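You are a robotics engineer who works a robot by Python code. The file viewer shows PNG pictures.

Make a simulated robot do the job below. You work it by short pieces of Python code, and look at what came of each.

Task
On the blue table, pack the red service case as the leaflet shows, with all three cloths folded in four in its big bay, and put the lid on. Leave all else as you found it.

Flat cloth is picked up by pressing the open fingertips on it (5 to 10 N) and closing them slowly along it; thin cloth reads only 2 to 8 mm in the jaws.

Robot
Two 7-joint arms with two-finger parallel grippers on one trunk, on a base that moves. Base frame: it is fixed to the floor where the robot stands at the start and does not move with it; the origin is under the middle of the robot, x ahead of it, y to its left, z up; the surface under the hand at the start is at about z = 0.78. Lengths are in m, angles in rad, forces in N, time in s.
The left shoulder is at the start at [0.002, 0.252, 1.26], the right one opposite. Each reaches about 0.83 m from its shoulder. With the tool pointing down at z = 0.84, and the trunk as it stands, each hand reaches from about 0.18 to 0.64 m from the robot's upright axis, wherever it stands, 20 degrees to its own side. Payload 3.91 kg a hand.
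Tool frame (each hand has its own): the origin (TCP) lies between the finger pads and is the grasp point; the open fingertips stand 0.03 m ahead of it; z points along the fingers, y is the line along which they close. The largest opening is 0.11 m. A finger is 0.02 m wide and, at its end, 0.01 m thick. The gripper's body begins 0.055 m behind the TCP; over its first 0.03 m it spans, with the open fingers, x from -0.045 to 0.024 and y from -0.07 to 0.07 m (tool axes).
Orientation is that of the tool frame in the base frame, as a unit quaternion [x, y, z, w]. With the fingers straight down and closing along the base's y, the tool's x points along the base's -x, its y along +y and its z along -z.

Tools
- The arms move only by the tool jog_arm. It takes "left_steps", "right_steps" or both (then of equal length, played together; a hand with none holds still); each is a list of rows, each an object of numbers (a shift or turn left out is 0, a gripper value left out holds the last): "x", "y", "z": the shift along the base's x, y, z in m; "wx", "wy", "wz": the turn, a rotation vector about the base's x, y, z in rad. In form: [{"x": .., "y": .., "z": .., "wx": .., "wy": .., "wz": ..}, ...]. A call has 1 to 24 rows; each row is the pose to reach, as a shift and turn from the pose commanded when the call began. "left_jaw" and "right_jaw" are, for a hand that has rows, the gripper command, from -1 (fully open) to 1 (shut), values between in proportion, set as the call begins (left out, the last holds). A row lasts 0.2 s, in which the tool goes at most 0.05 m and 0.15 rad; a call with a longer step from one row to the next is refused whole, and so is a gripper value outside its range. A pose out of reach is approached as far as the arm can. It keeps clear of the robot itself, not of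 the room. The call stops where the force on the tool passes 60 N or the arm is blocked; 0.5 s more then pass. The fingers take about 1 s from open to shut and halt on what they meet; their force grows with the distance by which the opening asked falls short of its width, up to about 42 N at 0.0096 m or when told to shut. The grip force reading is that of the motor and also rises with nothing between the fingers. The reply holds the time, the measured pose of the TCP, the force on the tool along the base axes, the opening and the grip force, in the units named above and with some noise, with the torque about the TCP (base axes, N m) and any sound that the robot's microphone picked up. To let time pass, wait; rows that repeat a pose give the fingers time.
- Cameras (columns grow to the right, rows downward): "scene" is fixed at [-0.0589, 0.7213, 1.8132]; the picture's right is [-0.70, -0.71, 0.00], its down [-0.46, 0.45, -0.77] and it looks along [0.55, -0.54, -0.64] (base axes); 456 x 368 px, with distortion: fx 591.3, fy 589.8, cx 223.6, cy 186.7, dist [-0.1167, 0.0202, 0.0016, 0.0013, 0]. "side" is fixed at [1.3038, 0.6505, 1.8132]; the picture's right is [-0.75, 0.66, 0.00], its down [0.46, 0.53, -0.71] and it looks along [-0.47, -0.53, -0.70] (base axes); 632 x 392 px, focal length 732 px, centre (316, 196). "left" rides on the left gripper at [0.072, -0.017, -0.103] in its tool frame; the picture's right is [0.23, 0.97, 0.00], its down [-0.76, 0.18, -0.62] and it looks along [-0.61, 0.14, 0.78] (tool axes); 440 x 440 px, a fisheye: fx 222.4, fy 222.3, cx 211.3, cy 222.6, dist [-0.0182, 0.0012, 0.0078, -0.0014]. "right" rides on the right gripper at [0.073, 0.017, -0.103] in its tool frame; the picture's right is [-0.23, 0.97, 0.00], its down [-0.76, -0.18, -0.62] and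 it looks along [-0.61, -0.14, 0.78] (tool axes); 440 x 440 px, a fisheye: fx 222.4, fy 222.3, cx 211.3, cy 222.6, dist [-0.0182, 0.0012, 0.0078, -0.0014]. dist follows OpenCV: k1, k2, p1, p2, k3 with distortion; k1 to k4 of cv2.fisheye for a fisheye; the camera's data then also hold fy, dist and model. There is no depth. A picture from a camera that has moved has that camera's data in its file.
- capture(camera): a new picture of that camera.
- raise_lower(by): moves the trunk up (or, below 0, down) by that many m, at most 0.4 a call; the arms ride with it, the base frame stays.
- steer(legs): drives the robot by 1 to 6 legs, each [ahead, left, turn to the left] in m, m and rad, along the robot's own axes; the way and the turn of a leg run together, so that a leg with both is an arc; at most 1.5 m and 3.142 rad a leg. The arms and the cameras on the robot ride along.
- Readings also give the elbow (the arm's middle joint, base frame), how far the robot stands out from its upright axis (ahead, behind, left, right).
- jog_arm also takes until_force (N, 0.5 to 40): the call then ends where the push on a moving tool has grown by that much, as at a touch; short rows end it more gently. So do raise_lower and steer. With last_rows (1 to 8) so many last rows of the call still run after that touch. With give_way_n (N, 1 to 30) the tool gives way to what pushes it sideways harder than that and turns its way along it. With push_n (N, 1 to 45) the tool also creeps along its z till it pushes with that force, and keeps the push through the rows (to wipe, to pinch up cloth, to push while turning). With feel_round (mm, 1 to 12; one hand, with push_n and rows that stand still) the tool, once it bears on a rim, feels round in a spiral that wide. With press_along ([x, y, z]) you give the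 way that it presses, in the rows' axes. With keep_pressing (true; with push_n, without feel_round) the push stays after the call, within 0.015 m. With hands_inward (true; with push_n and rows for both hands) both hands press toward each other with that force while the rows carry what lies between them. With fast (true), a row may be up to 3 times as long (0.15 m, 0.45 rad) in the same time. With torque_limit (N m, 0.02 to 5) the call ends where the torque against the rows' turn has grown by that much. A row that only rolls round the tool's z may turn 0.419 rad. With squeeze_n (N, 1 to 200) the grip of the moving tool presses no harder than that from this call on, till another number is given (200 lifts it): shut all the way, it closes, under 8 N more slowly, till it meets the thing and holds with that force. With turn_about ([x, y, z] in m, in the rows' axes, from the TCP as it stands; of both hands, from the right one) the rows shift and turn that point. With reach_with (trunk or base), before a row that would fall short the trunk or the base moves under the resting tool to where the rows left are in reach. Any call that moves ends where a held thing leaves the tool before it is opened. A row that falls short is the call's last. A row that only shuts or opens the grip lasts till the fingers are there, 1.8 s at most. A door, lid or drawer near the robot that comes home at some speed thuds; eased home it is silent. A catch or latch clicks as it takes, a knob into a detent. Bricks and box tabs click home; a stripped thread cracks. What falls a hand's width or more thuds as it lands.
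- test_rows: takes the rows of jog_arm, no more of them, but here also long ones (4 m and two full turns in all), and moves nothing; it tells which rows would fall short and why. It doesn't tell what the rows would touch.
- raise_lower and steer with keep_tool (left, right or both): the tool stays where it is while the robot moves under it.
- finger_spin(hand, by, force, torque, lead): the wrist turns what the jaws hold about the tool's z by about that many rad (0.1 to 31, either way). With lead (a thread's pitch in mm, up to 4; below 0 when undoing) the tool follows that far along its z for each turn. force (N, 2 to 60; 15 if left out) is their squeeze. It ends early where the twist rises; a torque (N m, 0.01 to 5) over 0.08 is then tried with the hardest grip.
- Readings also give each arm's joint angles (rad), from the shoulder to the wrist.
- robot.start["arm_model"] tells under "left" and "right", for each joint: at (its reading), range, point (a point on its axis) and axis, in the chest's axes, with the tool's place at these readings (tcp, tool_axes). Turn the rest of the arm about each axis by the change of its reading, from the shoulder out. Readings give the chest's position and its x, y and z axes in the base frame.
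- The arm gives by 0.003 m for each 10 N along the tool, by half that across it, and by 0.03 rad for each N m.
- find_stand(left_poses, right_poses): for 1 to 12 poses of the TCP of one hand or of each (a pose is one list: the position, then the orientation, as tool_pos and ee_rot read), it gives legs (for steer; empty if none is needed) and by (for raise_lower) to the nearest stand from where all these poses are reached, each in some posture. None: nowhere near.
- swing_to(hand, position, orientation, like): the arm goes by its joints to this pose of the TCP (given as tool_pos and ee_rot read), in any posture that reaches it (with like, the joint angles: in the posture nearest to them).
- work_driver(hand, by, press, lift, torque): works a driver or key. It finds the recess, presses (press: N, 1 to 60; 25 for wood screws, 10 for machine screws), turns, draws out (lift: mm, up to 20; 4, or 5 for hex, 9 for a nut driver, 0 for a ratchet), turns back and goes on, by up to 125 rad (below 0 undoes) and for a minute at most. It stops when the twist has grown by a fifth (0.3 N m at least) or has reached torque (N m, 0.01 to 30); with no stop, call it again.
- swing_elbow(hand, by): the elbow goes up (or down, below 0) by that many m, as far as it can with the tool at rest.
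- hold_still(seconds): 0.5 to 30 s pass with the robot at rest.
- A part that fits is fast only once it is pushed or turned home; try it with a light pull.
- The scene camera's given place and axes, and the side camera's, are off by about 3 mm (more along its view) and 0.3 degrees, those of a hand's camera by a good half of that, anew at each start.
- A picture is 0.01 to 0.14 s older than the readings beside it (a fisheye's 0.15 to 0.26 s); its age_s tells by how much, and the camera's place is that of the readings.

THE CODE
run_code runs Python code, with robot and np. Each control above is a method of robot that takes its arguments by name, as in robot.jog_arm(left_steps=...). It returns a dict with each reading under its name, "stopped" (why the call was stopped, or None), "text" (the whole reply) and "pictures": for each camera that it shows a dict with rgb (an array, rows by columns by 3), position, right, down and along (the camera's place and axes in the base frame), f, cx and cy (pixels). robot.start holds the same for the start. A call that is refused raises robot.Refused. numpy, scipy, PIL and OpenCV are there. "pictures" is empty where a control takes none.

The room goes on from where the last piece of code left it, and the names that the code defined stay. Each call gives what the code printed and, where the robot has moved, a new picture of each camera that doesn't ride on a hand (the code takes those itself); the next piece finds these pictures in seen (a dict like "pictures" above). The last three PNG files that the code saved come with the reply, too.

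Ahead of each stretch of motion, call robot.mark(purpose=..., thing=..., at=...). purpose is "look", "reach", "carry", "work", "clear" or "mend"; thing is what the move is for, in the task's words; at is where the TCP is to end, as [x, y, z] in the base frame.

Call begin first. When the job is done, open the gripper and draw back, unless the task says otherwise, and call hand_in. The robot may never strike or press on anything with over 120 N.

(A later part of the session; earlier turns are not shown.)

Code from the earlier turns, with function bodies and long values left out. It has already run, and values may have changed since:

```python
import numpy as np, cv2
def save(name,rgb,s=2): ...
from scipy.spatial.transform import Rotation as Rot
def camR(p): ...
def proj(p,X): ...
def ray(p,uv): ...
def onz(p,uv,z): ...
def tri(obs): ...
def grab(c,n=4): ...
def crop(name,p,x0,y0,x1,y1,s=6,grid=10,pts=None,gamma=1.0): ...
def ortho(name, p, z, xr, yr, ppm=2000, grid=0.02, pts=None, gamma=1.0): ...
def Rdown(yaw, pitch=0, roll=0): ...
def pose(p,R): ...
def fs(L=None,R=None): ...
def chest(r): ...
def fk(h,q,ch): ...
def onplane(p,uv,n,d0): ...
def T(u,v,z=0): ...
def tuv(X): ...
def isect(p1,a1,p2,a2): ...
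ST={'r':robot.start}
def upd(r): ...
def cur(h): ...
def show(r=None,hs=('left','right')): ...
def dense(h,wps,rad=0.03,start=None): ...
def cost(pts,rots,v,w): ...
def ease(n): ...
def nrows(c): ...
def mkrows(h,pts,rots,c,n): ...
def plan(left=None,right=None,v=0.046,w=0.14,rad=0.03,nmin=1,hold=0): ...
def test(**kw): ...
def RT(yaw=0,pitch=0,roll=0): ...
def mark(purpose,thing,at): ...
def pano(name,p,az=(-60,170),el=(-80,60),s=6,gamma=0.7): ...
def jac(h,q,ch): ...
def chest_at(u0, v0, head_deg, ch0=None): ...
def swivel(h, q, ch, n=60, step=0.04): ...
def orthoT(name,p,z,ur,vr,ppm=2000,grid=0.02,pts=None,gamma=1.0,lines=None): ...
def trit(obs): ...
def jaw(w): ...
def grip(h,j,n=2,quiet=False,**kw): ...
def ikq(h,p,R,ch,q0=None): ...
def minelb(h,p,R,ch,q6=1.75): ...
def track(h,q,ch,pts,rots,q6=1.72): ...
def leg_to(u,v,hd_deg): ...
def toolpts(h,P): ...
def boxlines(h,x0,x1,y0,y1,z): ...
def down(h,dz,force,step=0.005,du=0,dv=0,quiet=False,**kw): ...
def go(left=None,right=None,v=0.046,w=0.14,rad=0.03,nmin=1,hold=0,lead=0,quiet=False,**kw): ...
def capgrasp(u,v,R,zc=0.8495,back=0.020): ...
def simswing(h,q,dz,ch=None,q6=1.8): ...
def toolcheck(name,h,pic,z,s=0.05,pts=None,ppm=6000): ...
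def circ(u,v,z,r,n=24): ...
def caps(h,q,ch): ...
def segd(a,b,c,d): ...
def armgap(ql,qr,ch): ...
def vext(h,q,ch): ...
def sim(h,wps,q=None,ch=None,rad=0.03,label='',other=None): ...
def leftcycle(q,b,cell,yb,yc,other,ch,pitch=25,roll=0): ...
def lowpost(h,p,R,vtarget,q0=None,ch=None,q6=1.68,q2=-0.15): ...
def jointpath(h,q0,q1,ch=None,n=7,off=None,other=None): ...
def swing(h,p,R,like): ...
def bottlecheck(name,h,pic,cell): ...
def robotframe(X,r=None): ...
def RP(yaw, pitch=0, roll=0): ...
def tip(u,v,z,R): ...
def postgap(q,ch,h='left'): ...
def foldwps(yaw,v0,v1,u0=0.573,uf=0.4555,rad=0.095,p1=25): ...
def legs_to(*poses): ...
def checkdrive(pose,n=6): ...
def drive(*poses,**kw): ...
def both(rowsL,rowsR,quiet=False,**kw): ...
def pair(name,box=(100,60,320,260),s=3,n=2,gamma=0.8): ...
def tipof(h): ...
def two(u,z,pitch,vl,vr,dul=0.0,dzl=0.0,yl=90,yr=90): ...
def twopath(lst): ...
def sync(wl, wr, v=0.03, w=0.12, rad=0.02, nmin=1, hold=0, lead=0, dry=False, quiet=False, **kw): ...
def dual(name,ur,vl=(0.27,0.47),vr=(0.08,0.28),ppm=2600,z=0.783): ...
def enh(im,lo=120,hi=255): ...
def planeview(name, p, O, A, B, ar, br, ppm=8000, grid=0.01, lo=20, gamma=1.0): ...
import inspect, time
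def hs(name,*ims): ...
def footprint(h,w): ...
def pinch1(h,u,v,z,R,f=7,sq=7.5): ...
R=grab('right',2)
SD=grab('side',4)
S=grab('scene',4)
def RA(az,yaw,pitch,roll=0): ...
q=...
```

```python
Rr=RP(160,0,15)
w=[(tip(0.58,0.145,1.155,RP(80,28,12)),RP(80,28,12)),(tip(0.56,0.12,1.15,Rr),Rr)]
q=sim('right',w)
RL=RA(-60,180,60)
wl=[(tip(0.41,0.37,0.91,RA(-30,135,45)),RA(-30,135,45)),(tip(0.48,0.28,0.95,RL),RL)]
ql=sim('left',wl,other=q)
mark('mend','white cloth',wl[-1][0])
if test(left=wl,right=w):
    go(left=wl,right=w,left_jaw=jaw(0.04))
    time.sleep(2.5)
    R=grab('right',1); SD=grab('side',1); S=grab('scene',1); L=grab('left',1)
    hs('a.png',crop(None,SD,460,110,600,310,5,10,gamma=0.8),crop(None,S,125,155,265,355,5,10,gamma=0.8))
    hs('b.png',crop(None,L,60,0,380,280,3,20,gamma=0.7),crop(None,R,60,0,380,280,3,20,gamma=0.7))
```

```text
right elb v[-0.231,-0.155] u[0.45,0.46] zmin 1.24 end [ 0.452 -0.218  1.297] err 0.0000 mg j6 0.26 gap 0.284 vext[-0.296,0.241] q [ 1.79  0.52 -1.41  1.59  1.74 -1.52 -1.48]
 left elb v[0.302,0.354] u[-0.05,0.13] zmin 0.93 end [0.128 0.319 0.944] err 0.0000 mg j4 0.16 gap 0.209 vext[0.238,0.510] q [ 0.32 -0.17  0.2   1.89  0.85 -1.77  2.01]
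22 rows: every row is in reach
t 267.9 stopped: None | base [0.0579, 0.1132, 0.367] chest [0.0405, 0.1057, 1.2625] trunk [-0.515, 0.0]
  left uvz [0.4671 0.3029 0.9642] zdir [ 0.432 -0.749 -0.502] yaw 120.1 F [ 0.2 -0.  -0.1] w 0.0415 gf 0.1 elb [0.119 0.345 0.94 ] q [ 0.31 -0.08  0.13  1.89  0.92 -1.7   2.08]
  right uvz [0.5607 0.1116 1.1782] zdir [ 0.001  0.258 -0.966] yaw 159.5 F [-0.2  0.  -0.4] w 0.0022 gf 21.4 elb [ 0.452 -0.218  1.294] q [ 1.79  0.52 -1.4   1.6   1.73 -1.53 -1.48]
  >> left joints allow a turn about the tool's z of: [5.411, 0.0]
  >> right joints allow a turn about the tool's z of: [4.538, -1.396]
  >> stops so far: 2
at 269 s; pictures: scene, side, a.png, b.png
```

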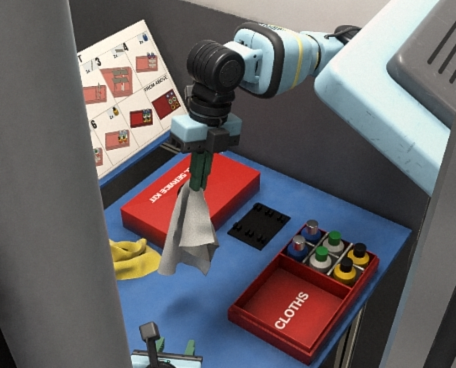

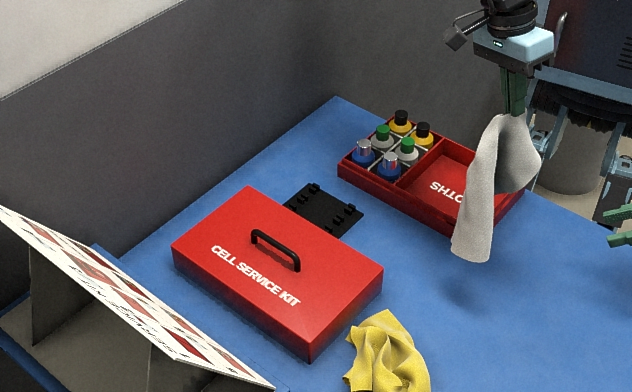

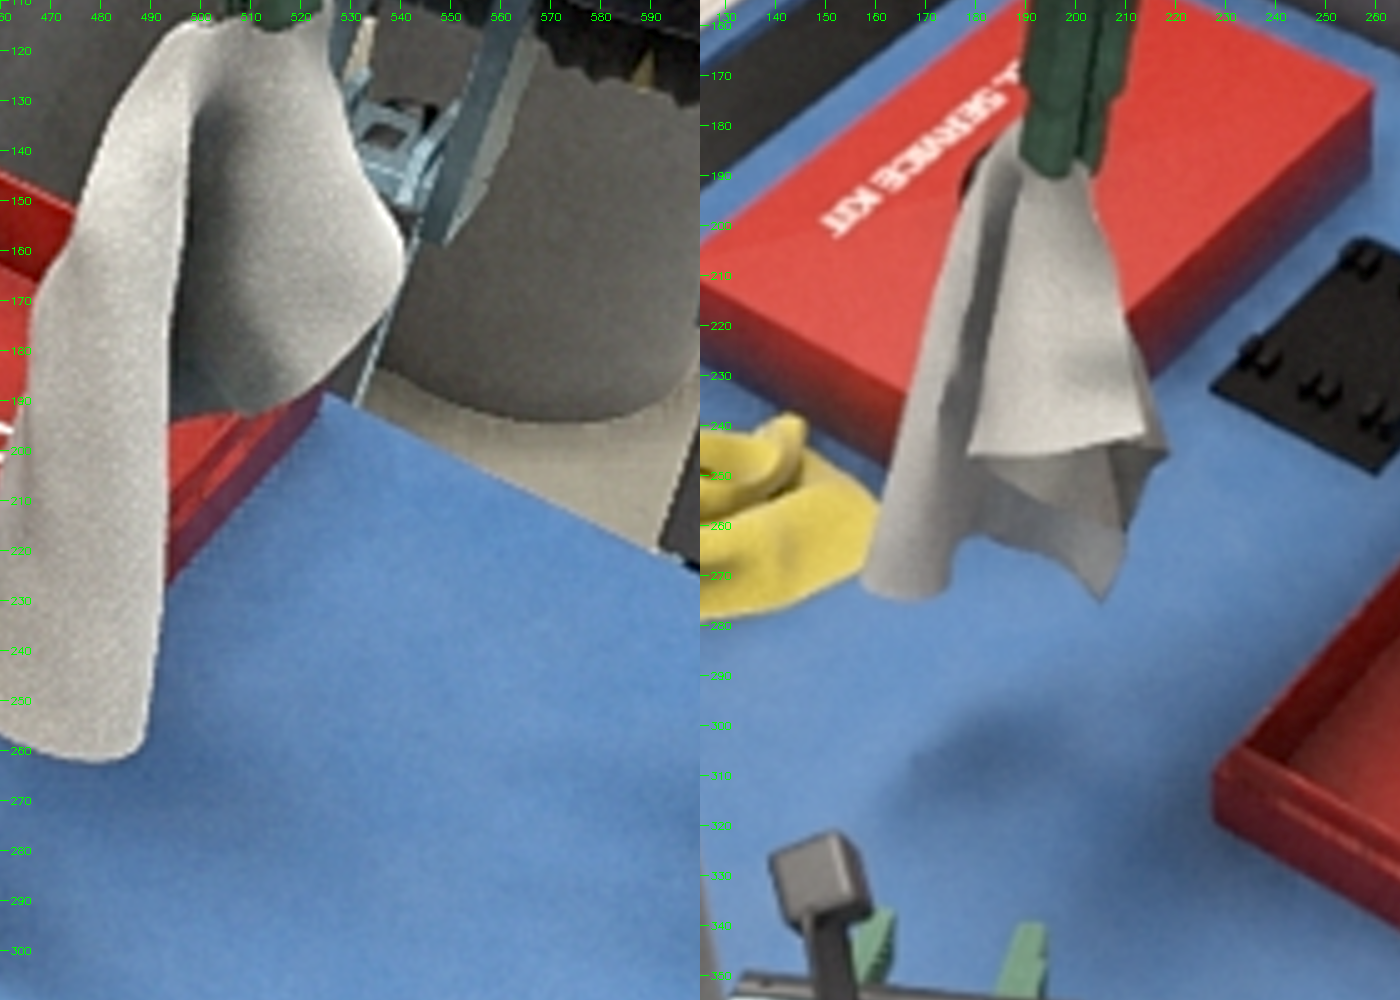

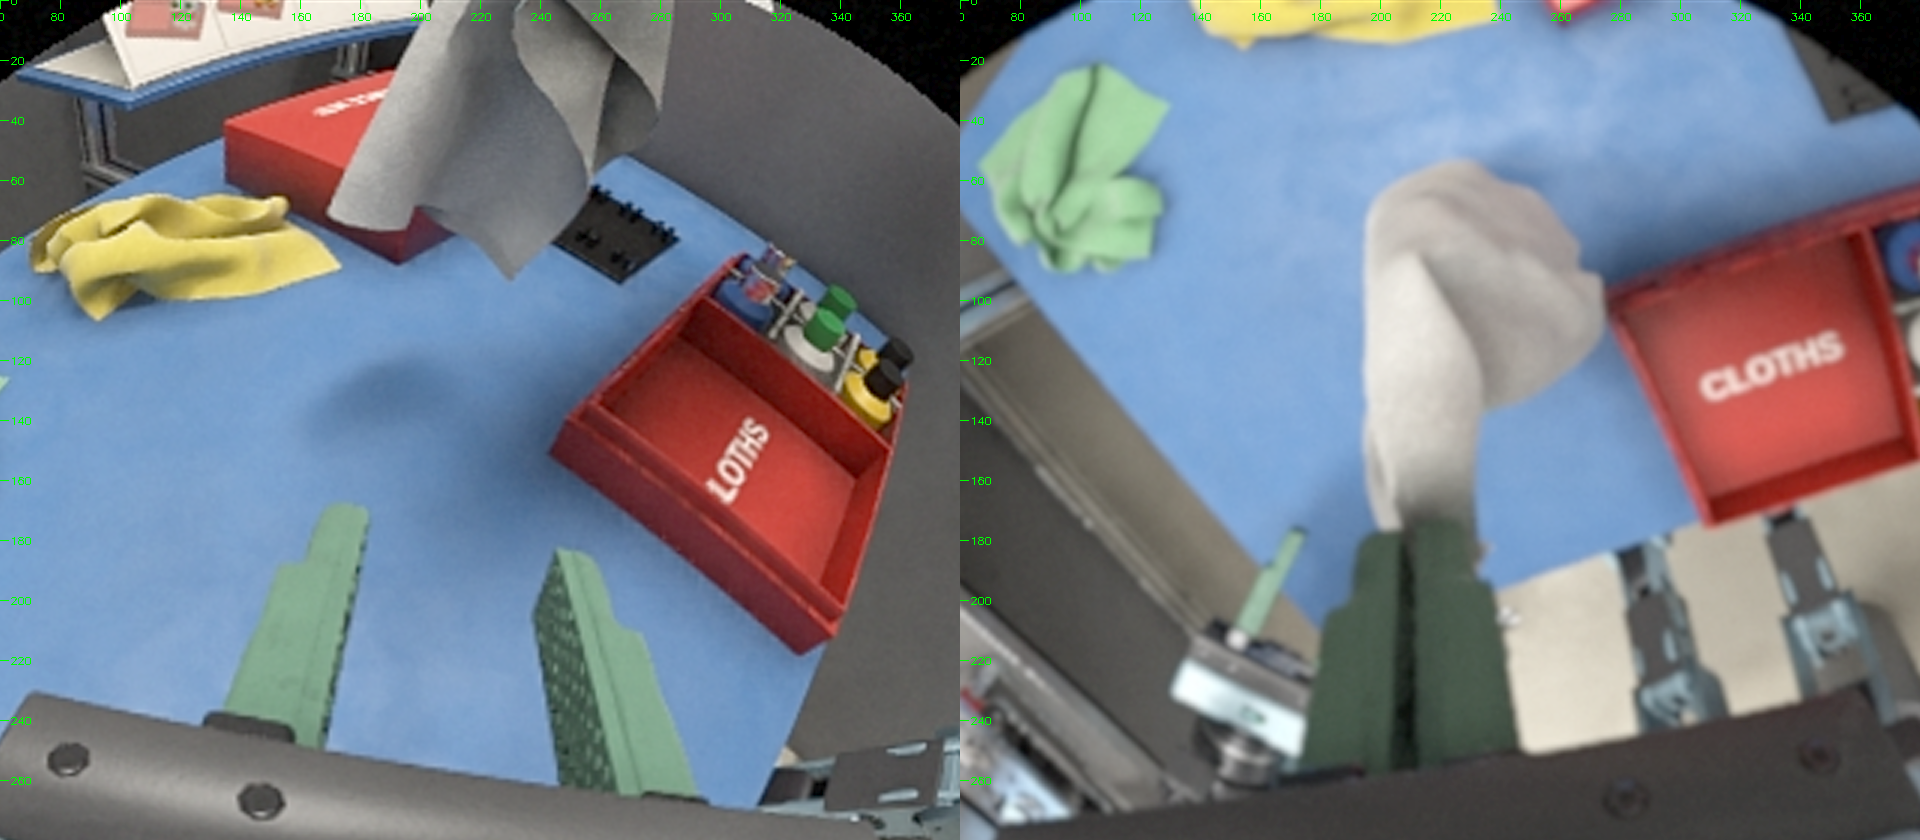

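```python
time.sleep(3)
R=grab('right',1); SD=grab('side',1); S=grab('scene',1); L=grab('left',1)
hs('a.png',crop(None,SD,440,110,560,270,6,10,gamma=0.8),crop(None,S,140,170,240,290,8,10,gamma=0.7))
crop('b.png',L,150,0,310,110,8,10,gamma=0.7)
print('low',trit([(S,(205,275)),(L,(230,93))]))
X=tri([(S,(205,275)),(L,(230,93))])[0]; print(proj(SD,X),proj(R,X))
```

```text
low (array([0.5853, 0.065 , 0.8677]), [array([1.4, 1.4]), array([-1.6, -1.9])])
[[446.4542 236.1219]] [[266.3181  68.9454]]
at 269 s; pictures: a.png, b.png
```

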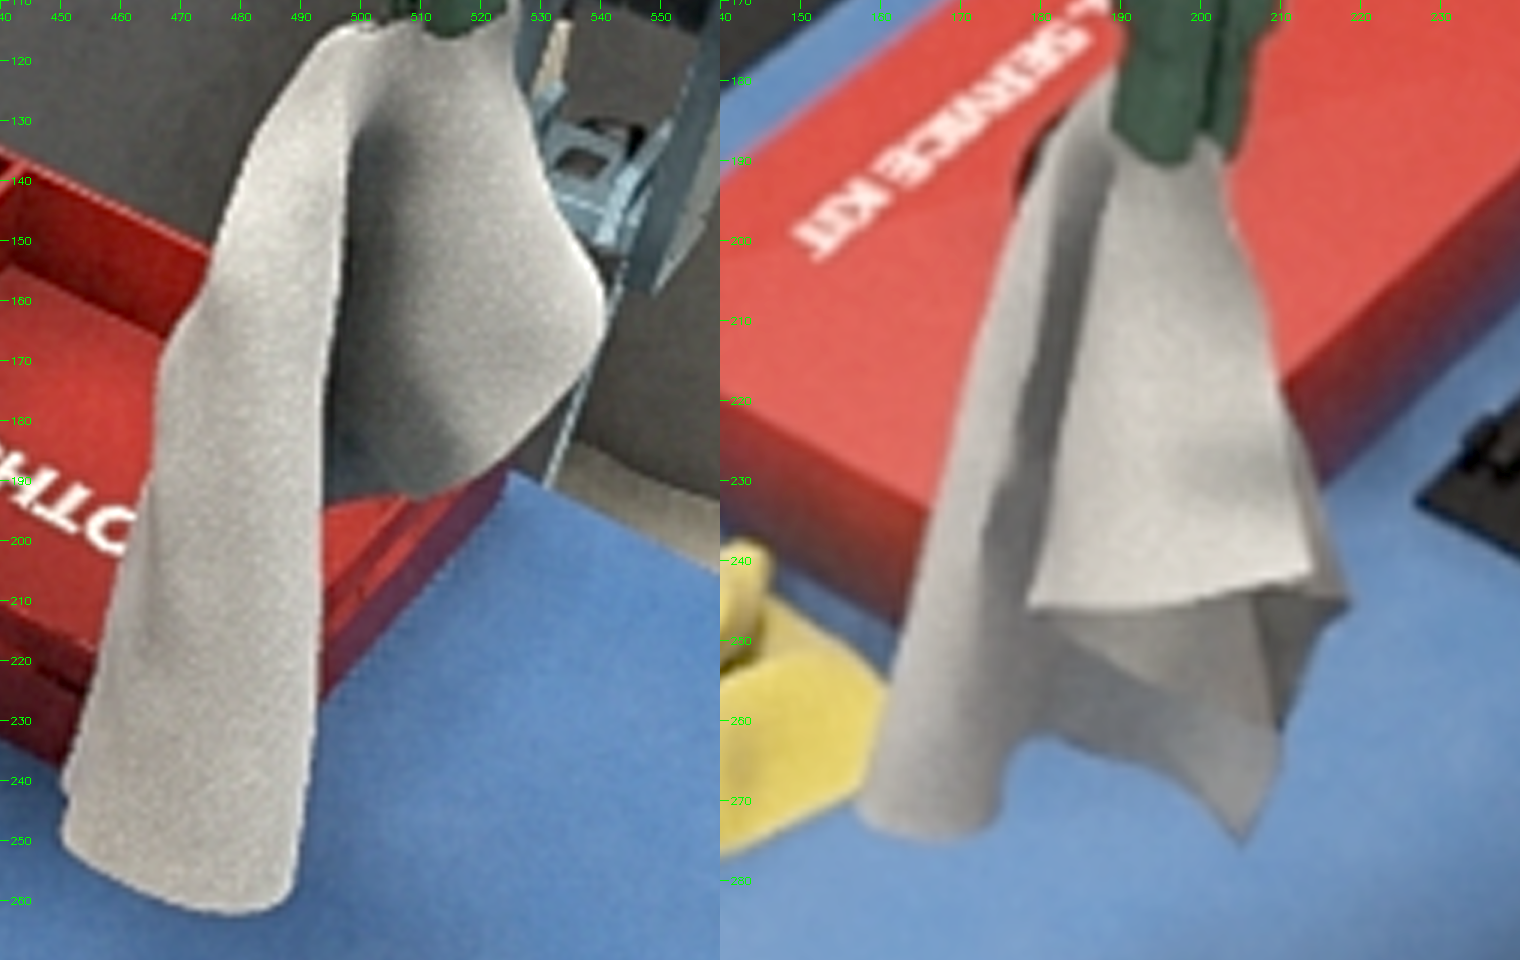

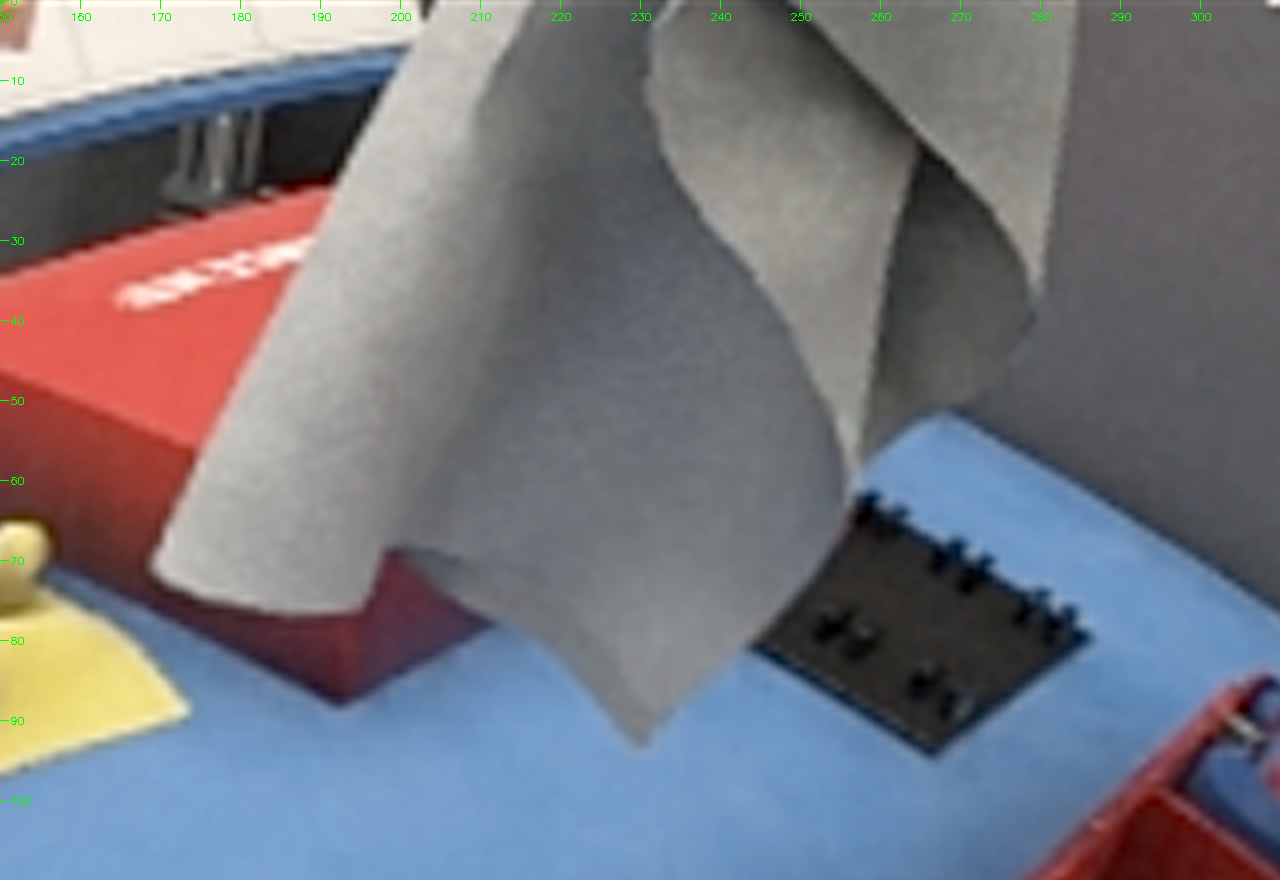

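```python
def epi(pa,pxa,pb,zs,pc=None):
    for z in zs:
        X=onz(pa,[pxa],z)[0]; print('   ',np.round(tuv(X),3),np.round(proj(pb,X)[0]),'' if pc is None else np.round(proj(pc,X)[0]))
for nm,px,zs in (('B',(213.5,241.5),(0.98,1.0,1.02,1.04,1.06)),('A',(218.5,245.5),(0.96,0.98,1.0,1.02,1.04)),('fl',(178.5,245.5),(1.0,1.02,1.04,1.06)),('low',(205,275),(0.85,0.87,0.89)),('tube',(166,275),(0.88,0.9,0.92,0.94))):
    print(nm); epi(S,px,L,zs,SD)
crop('a.png',L,130,0,360,120,6,10,gamma=0.7)
```

```text
B
    [0.568 0.062 0.98 ] [261.  38.] [459. 183.]
    [0.555 0.077 1.   ] [269.  30.] [473. 175.]
    [0.543 0.093 1.02 ] [279.  22.] [487. 166.]
    [0.531 0.109 1.04 ] [291.  13.] [502. 157.]
    [0.518 0.125 1.06 ] [305.   2.] [517. 147.]
A
    [0.565 0.049 0.96 ] [262.  49.] [452. 188.]
    [0.553 0.065 0.98 ] [270.  43.] [465. 179.]
    [0.541 0.08  1.   ] [279.  36.] [479. 171.]
    [0.529 0.096 1.02 ] [289.  28.] [493. 162.]
    [0.517 0.112 1.04 ] [302.  19.] [508. 153.]
fl
    [0.603 0.126 1.   ] [215.  19.] [484. 204.]
    [0.589 0.141 1.02 ] [222.   9.] [499. 195.]
    [0.576 0.155 1.04 ] [229.  -4.] [514. 185.]
    [0.563 0.17  1.06 ] [239. -19.] [530. 175.]
low
    [0.6   0.051 0.85 ] [223.  92.] [434. 244.]
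    [0.589 0.065 0.87 ] [227.  89.] [446. 236.]
    [0.578 0.079 0.89 ] [231.  86.] [458. 229.]
tube
    [0.649 0.121 0.88 ] [177.  80.] [456. 269.]
    [0.636 0.134 0.9  ] [179.  76.] [468. 261.]
    [0.624 0.147 0.92 ] [181.  71.] [481. 252.]
    [0.611 0.16  0.94 ] [183.  64.] [494. 243.]
at 269 s; pictures: a.png
```

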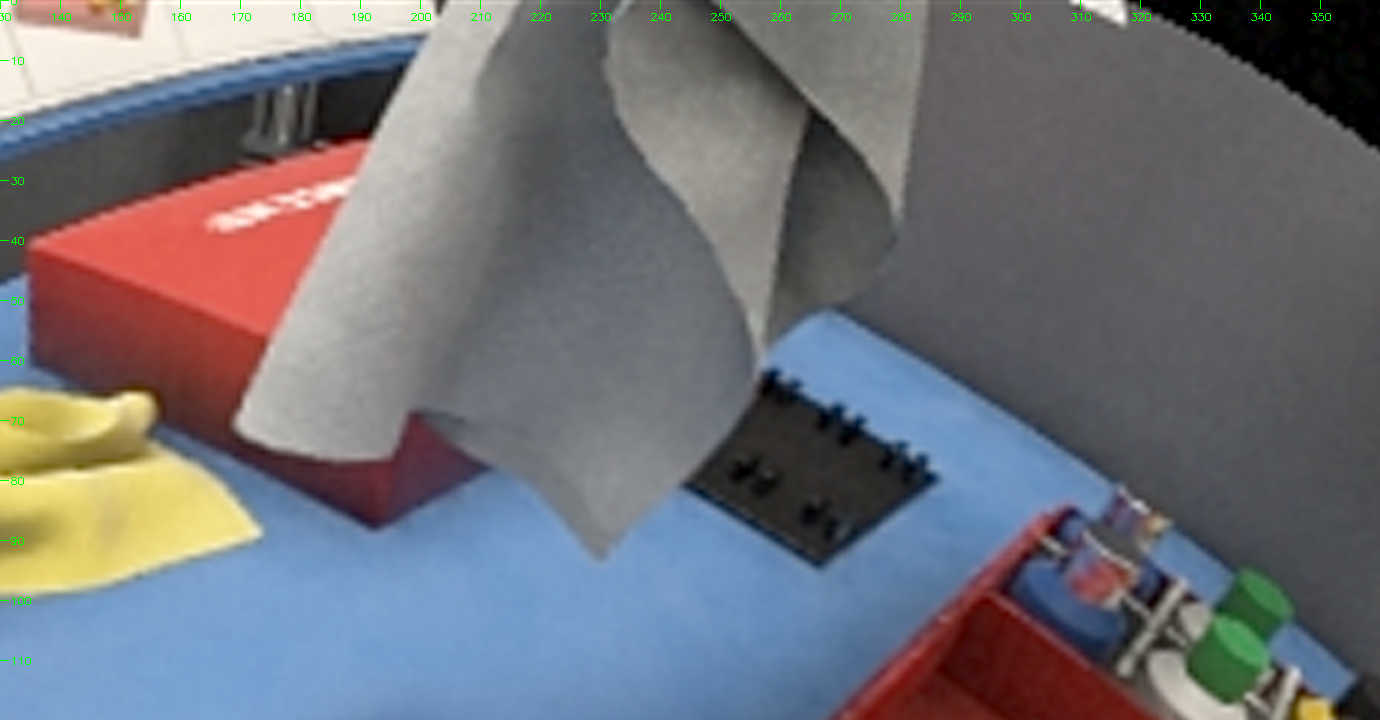

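```python
RL=RA(-72,180,72)
wl=[(tip(0.53,0.255,1.075,RL),RL)]
ql=sim('left',wl)
sim('left',[(tip(0.556,0.155,1.075,RL),RL)],q=ql)
mark('mend','white cloth',tip(0.556,0.155,1.075,RL))
if test(left=wl):
    go(left=wl,v=0.035,left_jaw=jaw(0.06))
    L1=L; R=grab('right',1); SD=grab('side',2); S=grab('scene',2); L=grab('left',2)
    hs('a.png',crop(None,SD,460,90,632,270,5,10,gamma=0.8),crop(None,S,125,155,265,335,5,10,gamma=0.8))
    crop('b.png',L,100,20,340,260,5,10,gamma=0.7)
```

```text
left elb v[0.345,0.371] u[0.12,0.21] zmin 0.94 end [0.213 0.371 0.986] err 0.0000 mg j6 0.24 gap 0.101 vext[0.229,0.514] q [ 0.63 -0.06  0.09  1.7   1.2  -1.77  2.18]
 left elb v[0.318,0.371] u[0.21,0.22] zmin 0.99 end [0.224 0.318 0.994] err 0.0000 mg j2 0.19 gap 0.024 vext[0.129,0.514] q [ 0.64 -0.21 -0.06  1.64  1.04 -1.62  2.19]
4 rows: every row is in reach
t 270.5 stopped: None | base [0.0579, 0.1132, 0.367] chest [0.0404, 0.1055, 1.2626] trunk [-0.515, 0.0]
  left uvz [0.5211 0.2823 1.0851] zdir [ 0.293 -0.905 -0.307] yaw 107.9 F [ 0.1 -0.3 -0.2] w 0.0595 gf 0.0 elb [0.211 0.381 0.985] q [ 0.63 -0.02  0.06  1.7   1.24 -1.73  2.19]
  >> left joints allow a turn about the tool's z of: [5.236, -0.873]
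  >> stops so far: 2
at 271 s; pictures: scene, side, a.png, b.png
```

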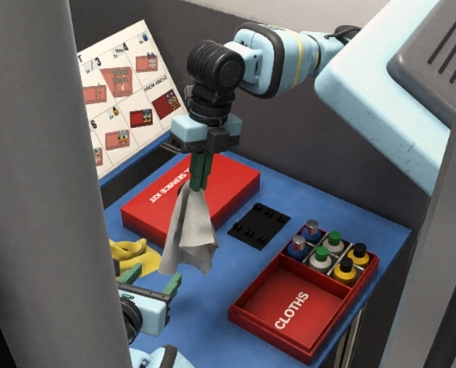

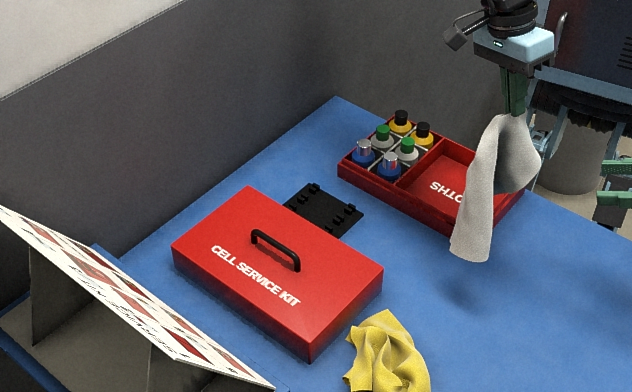

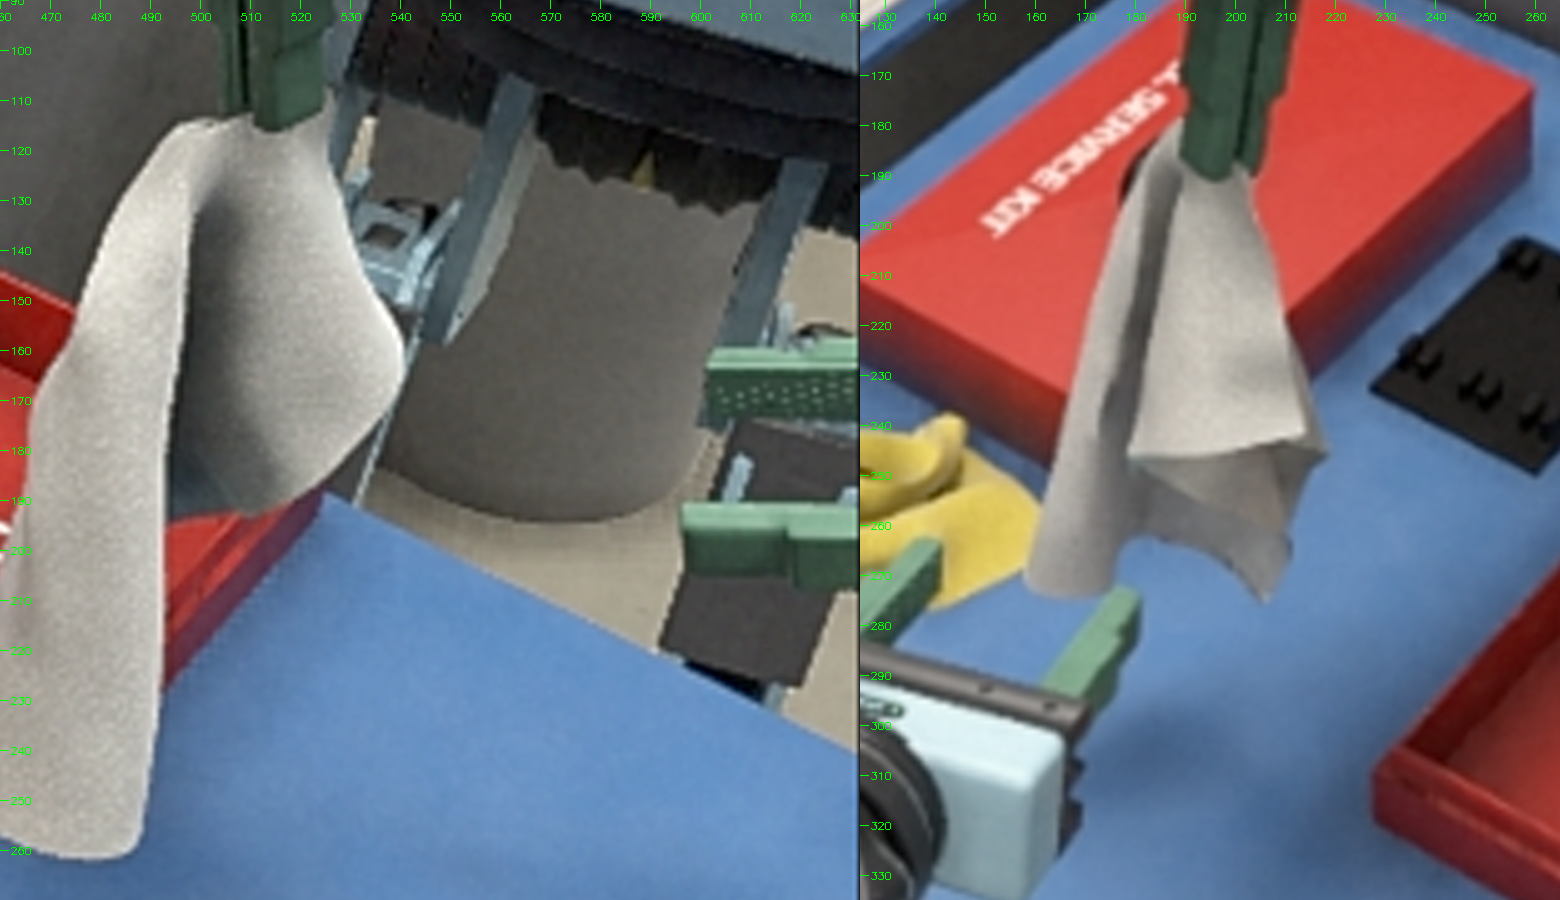

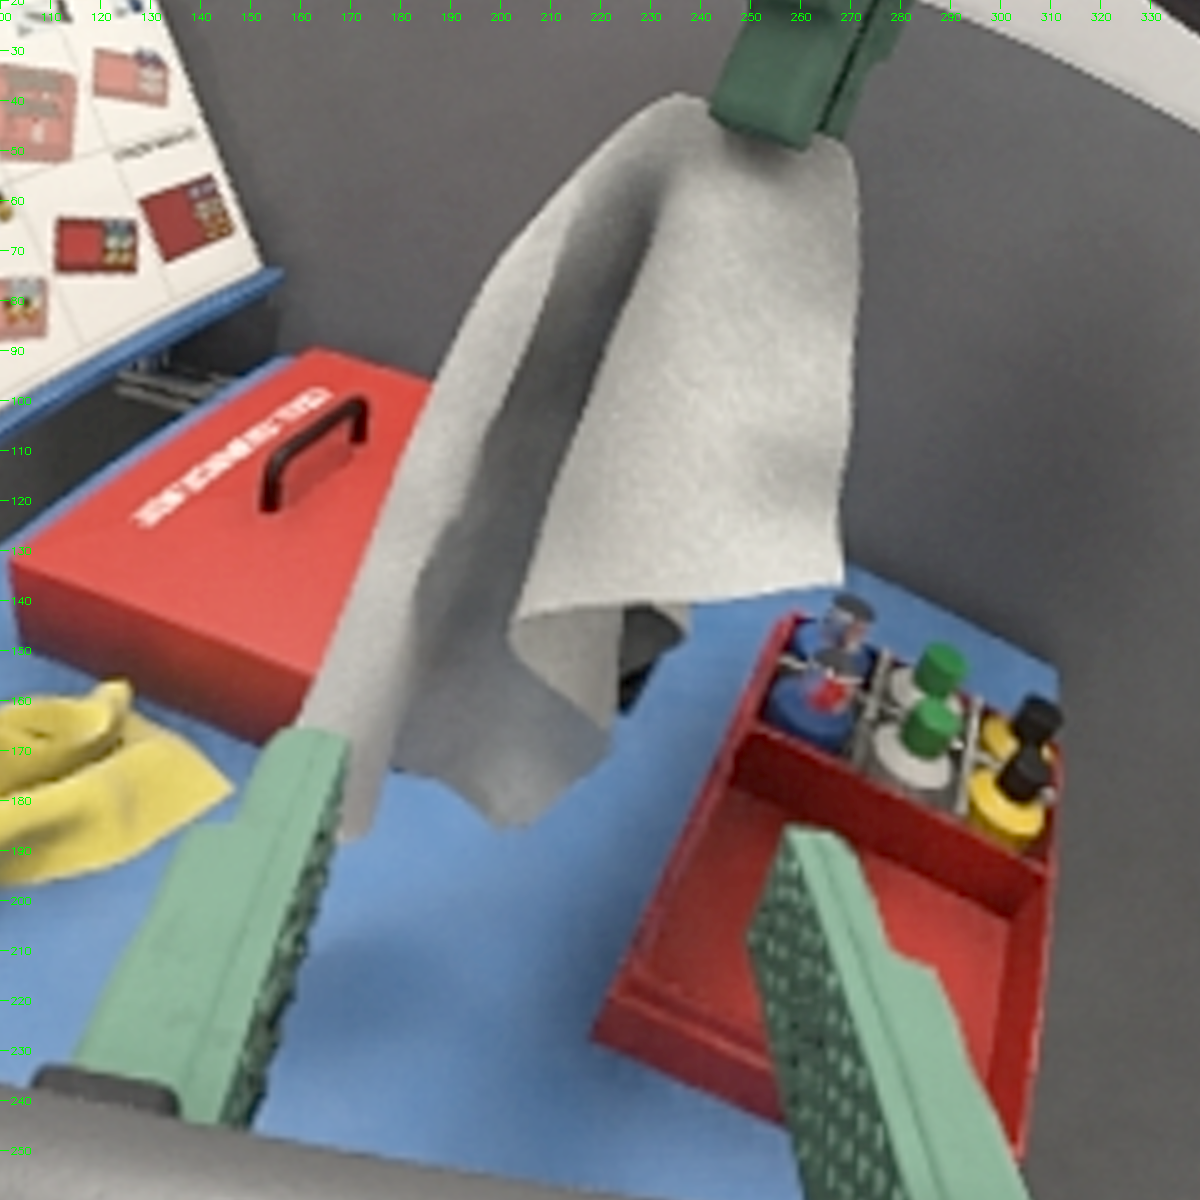

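```python
for nm,a,b in (('B',(268.5,136),(213.5,241.5)),('flute',(203,145),(178.5,246)),('A',(238,146),(218.5,245.5)),('low',(203,185),(205.5,275))):
    X,res=tri([(L,a),(S,b)]); print(nm,np.round(tuv(X),3),res,'side',np.round(proj(SD,X)[0]),'L1',np.round(proj(L1,X)[0]))
print('B',trit([(L,(268.5,136)),(SD,(540.5,160))]))
print(tuv(L['position']))
for px in ((250,138),(230,140),(212,141.5)):
    print(px); 
    for z in (1.04,1.05,1.06,1.07):
        X=onz(L,[px],z)[0]; print('   ',np.round(tuv(X),3),np.round(proj(SD,X)[0]),np.round(proj(S,X)[0]))
```

```text
B [0.508 0.137 1.069] [array([-1.1, -4.3]), array([0.7, 2.7])] side [528. 143.] L1 [316.  -1.]
flute [0.572 0.159 1.036] [array([-1.5, -4.5]), array([0.9, 2.9])] side [517. 186.] L1 [231.   1.]
A [0.538 0.083 1.   ] [array([-0.4, -1.6]), array([0.3, 1.3])] side [481. 170.] L1 [280.  37.]
low [0.571 0.086 0.895] [array([ 0. , -1.8]), array([-0.1,  1.6])] side [463. 226.] L1 [233.  86.]
B (array([0.512 , 0.161 , 1.0659]), [array([-9.8,  6.1]), array([ 0.5, -7.8])])
[0.5135 0.3606 1.1855]
(250, 138)
    [0.524 0.117 1.04 ] [509. 157.] [214. 246.]
    [0.523 0.134 1.05 ] [520. 156.] [208. 247.]
    [0.522 0.151 1.06 ] [531. 156.] [203. 249.]
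    [0.522 0.168 1.07 ] [543. 155.] [197. 251.]
(230, 140)
    [0.543 0.14  1.04 ] [516. 169.] [198. 248.]
    [0.541 0.156 1.05 ] [527. 168.] [193. 250.]
    [0.539 0.171 1.06 ] [538. 167.] [188. 251.]
    [0.537 0.186 1.07 ] [549. 166.] [184. 253.]
(212, 141.5)
    [0.56  0.158 1.04 ] [521. 180.] [185. 250.]
    [0.556 0.172 1.05 ] [531. 178.] [181. 251.]
    [0.553 0.186 1.06 ] [542. 176.] [177. 253.]
    [0.55 0.2  1.07] [553. 174.] [173. 254.]
at 271 s; pictures: none, as the robot has not moved
```

```python
RL=RA(-75,180,74)
wl=[(tip(0.541,0.141,1.073,RL),RL)]
ql=sim('left',wl)
mark('mend','white cloth',wl[-1][0])
if test(left=wl):
    go(left=wl,v=0.025,left_jaw=jaw(0.066))
    SD=grab('side',2); S=grab('scene',2); L=grab('left',2)
    hs('a.png',crop(None,SD,460,90,600,250,6,10,gamma=0.8),crop(None,S,125,155,265,315,6,10,gamma=0.8))
    crop('b.png',L,100,20,340,260,5,10,gamma=0.7)
```

```text
left elb v[0.321,0.382] u[0.21,0.22] zmin 0.98 end [0.215 0.321 0.988] err 0.0000 mg j2 0.21 gap 0.023 vext[0.115,0.514] q [ 0.62 -0.19 -0.1   1.65  1.11 -1.6   2.18]
4 rows: every row is in reach
t 272.2 stopped: None | base [0.0579, 0.1132, 0.367] chest [0.0401, 0.1055, 1.2629] trunk [-0.515, 0.0]
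  left uvz [0.5329 0.1683 1.0815] zdir [ 0.249 -0.926 -0.283] yaw 105.0 F [-0.  -0.1 -0.2] w 0.0654 gf 0.1 elb [0.215 0.329 0.987] q [ 0.62 -0.16 -0.13  1.65  1.13 -1.57  2.19]
  >> left joints allow a turn about the tool's z of: [5.236, -0.349]
  >> stops so far: 2
at 272 s; pictures: scene, side, a.png, b.png
```

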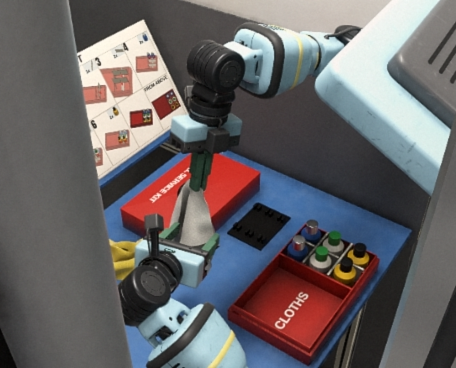

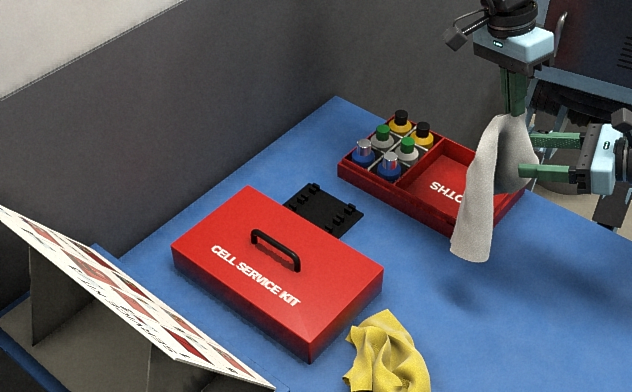

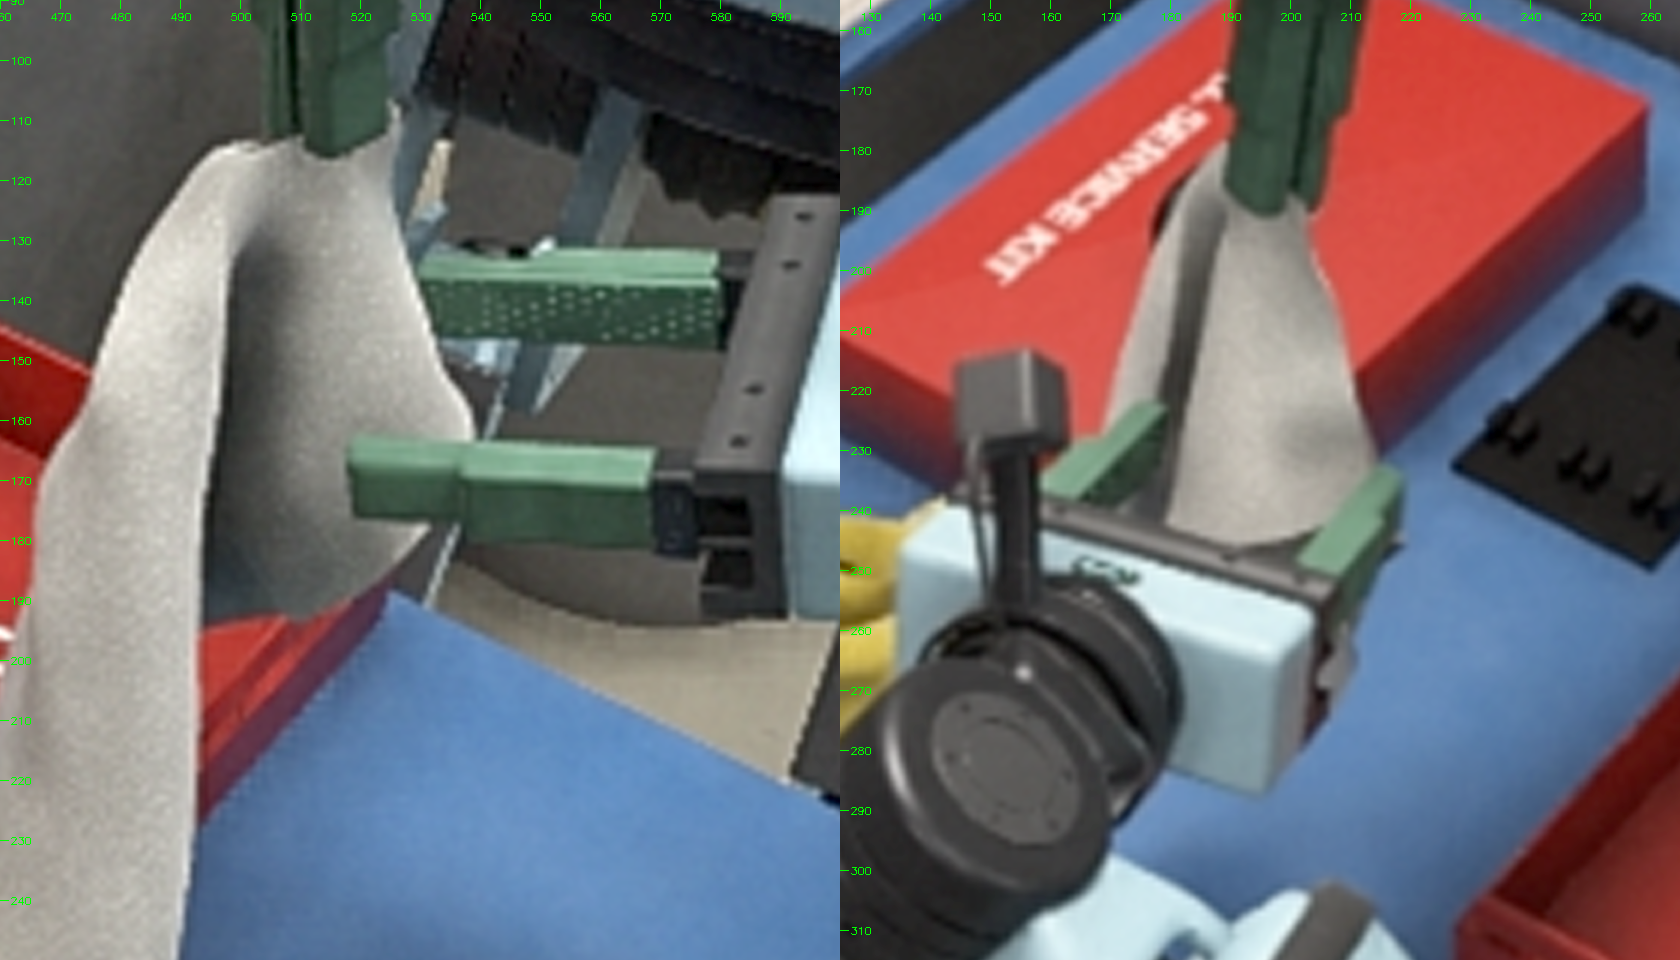

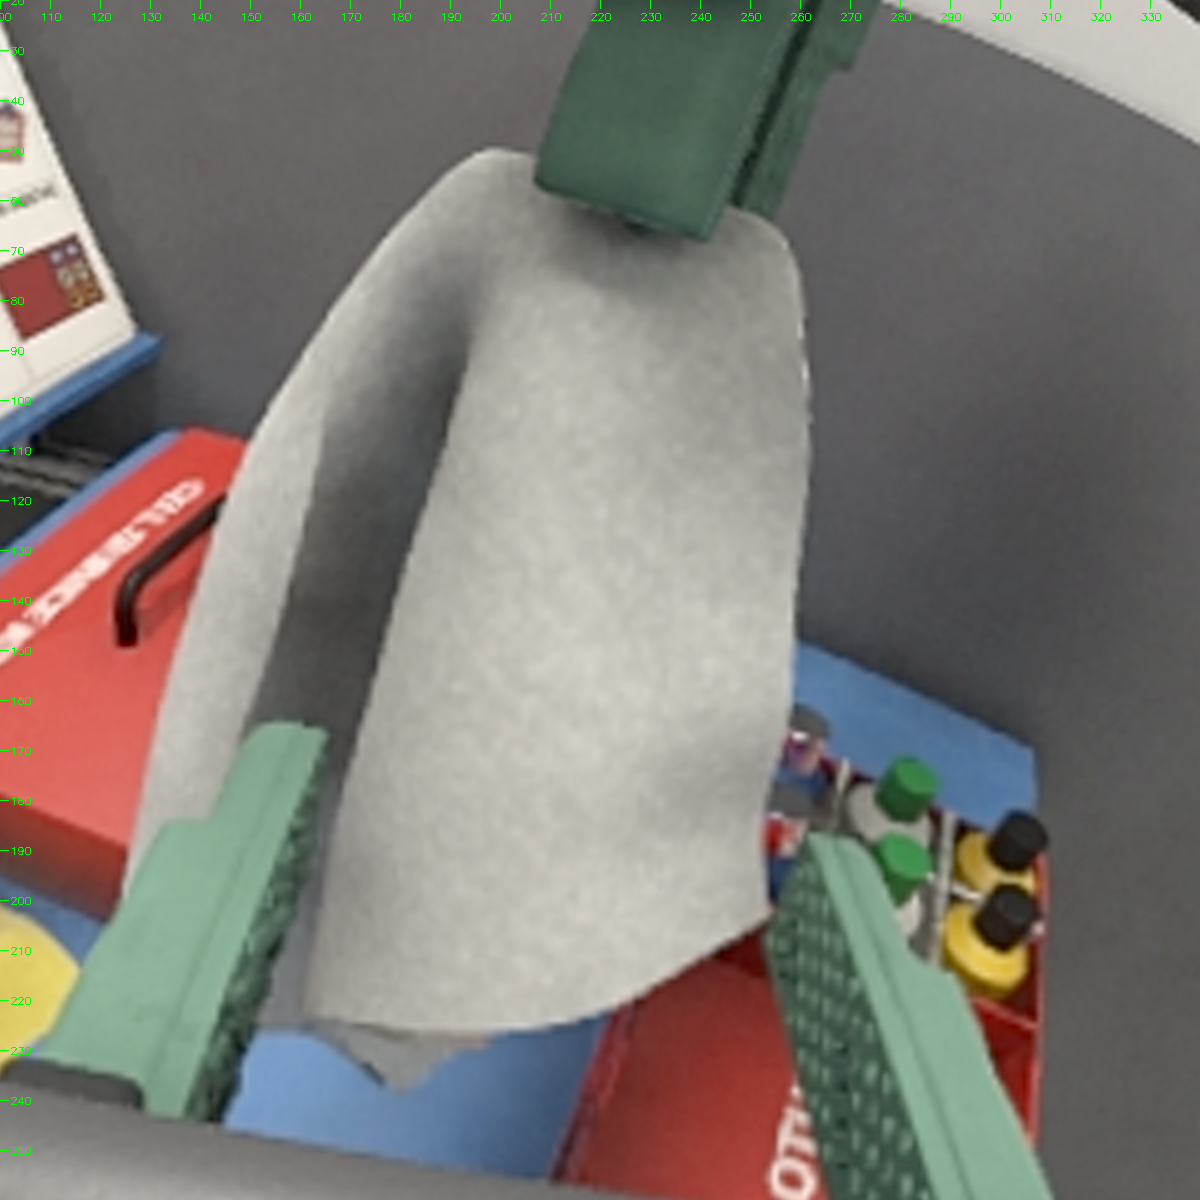

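```python
go(left=[(tip(0.544,0.127,1.070,RL),RL)],v=0.02,quiet=True)
grip('left',1.0,n=2,squeeze_n=25)
SD=grab('side',2); S=grab('scene',2); L=grab('left',2)
hs('a.png',crop(None,SD,460,90,600,250,6,10,gamma=0.8),crop(None,L,120,40,300,232,5,10,gamma=0.7))
```

```text
t 275.9 stopped: None | base [0.0579, 0.1132, 0.367] chest [0.0402, 0.1053, 1.2628] trunk [-0.515, 0.0]
  left uvz [0.5367 0.1547 1.0779] zdir [ 0.25  -0.929 -0.271] yaw 105.1 F [ 0.8 -0.4  0.5] w 0.0031 gf 42.2 elb [0.215 0.321 0.988] q [ 0.61 -0.19 -0.15  1.63  1.12 -1.55  2.18]
  >> left joints allow a turn about the tool's z of: [5.236, -0.175]
  >> stops so far: 2
at 276 s; pictures: scene, side, a.png
```

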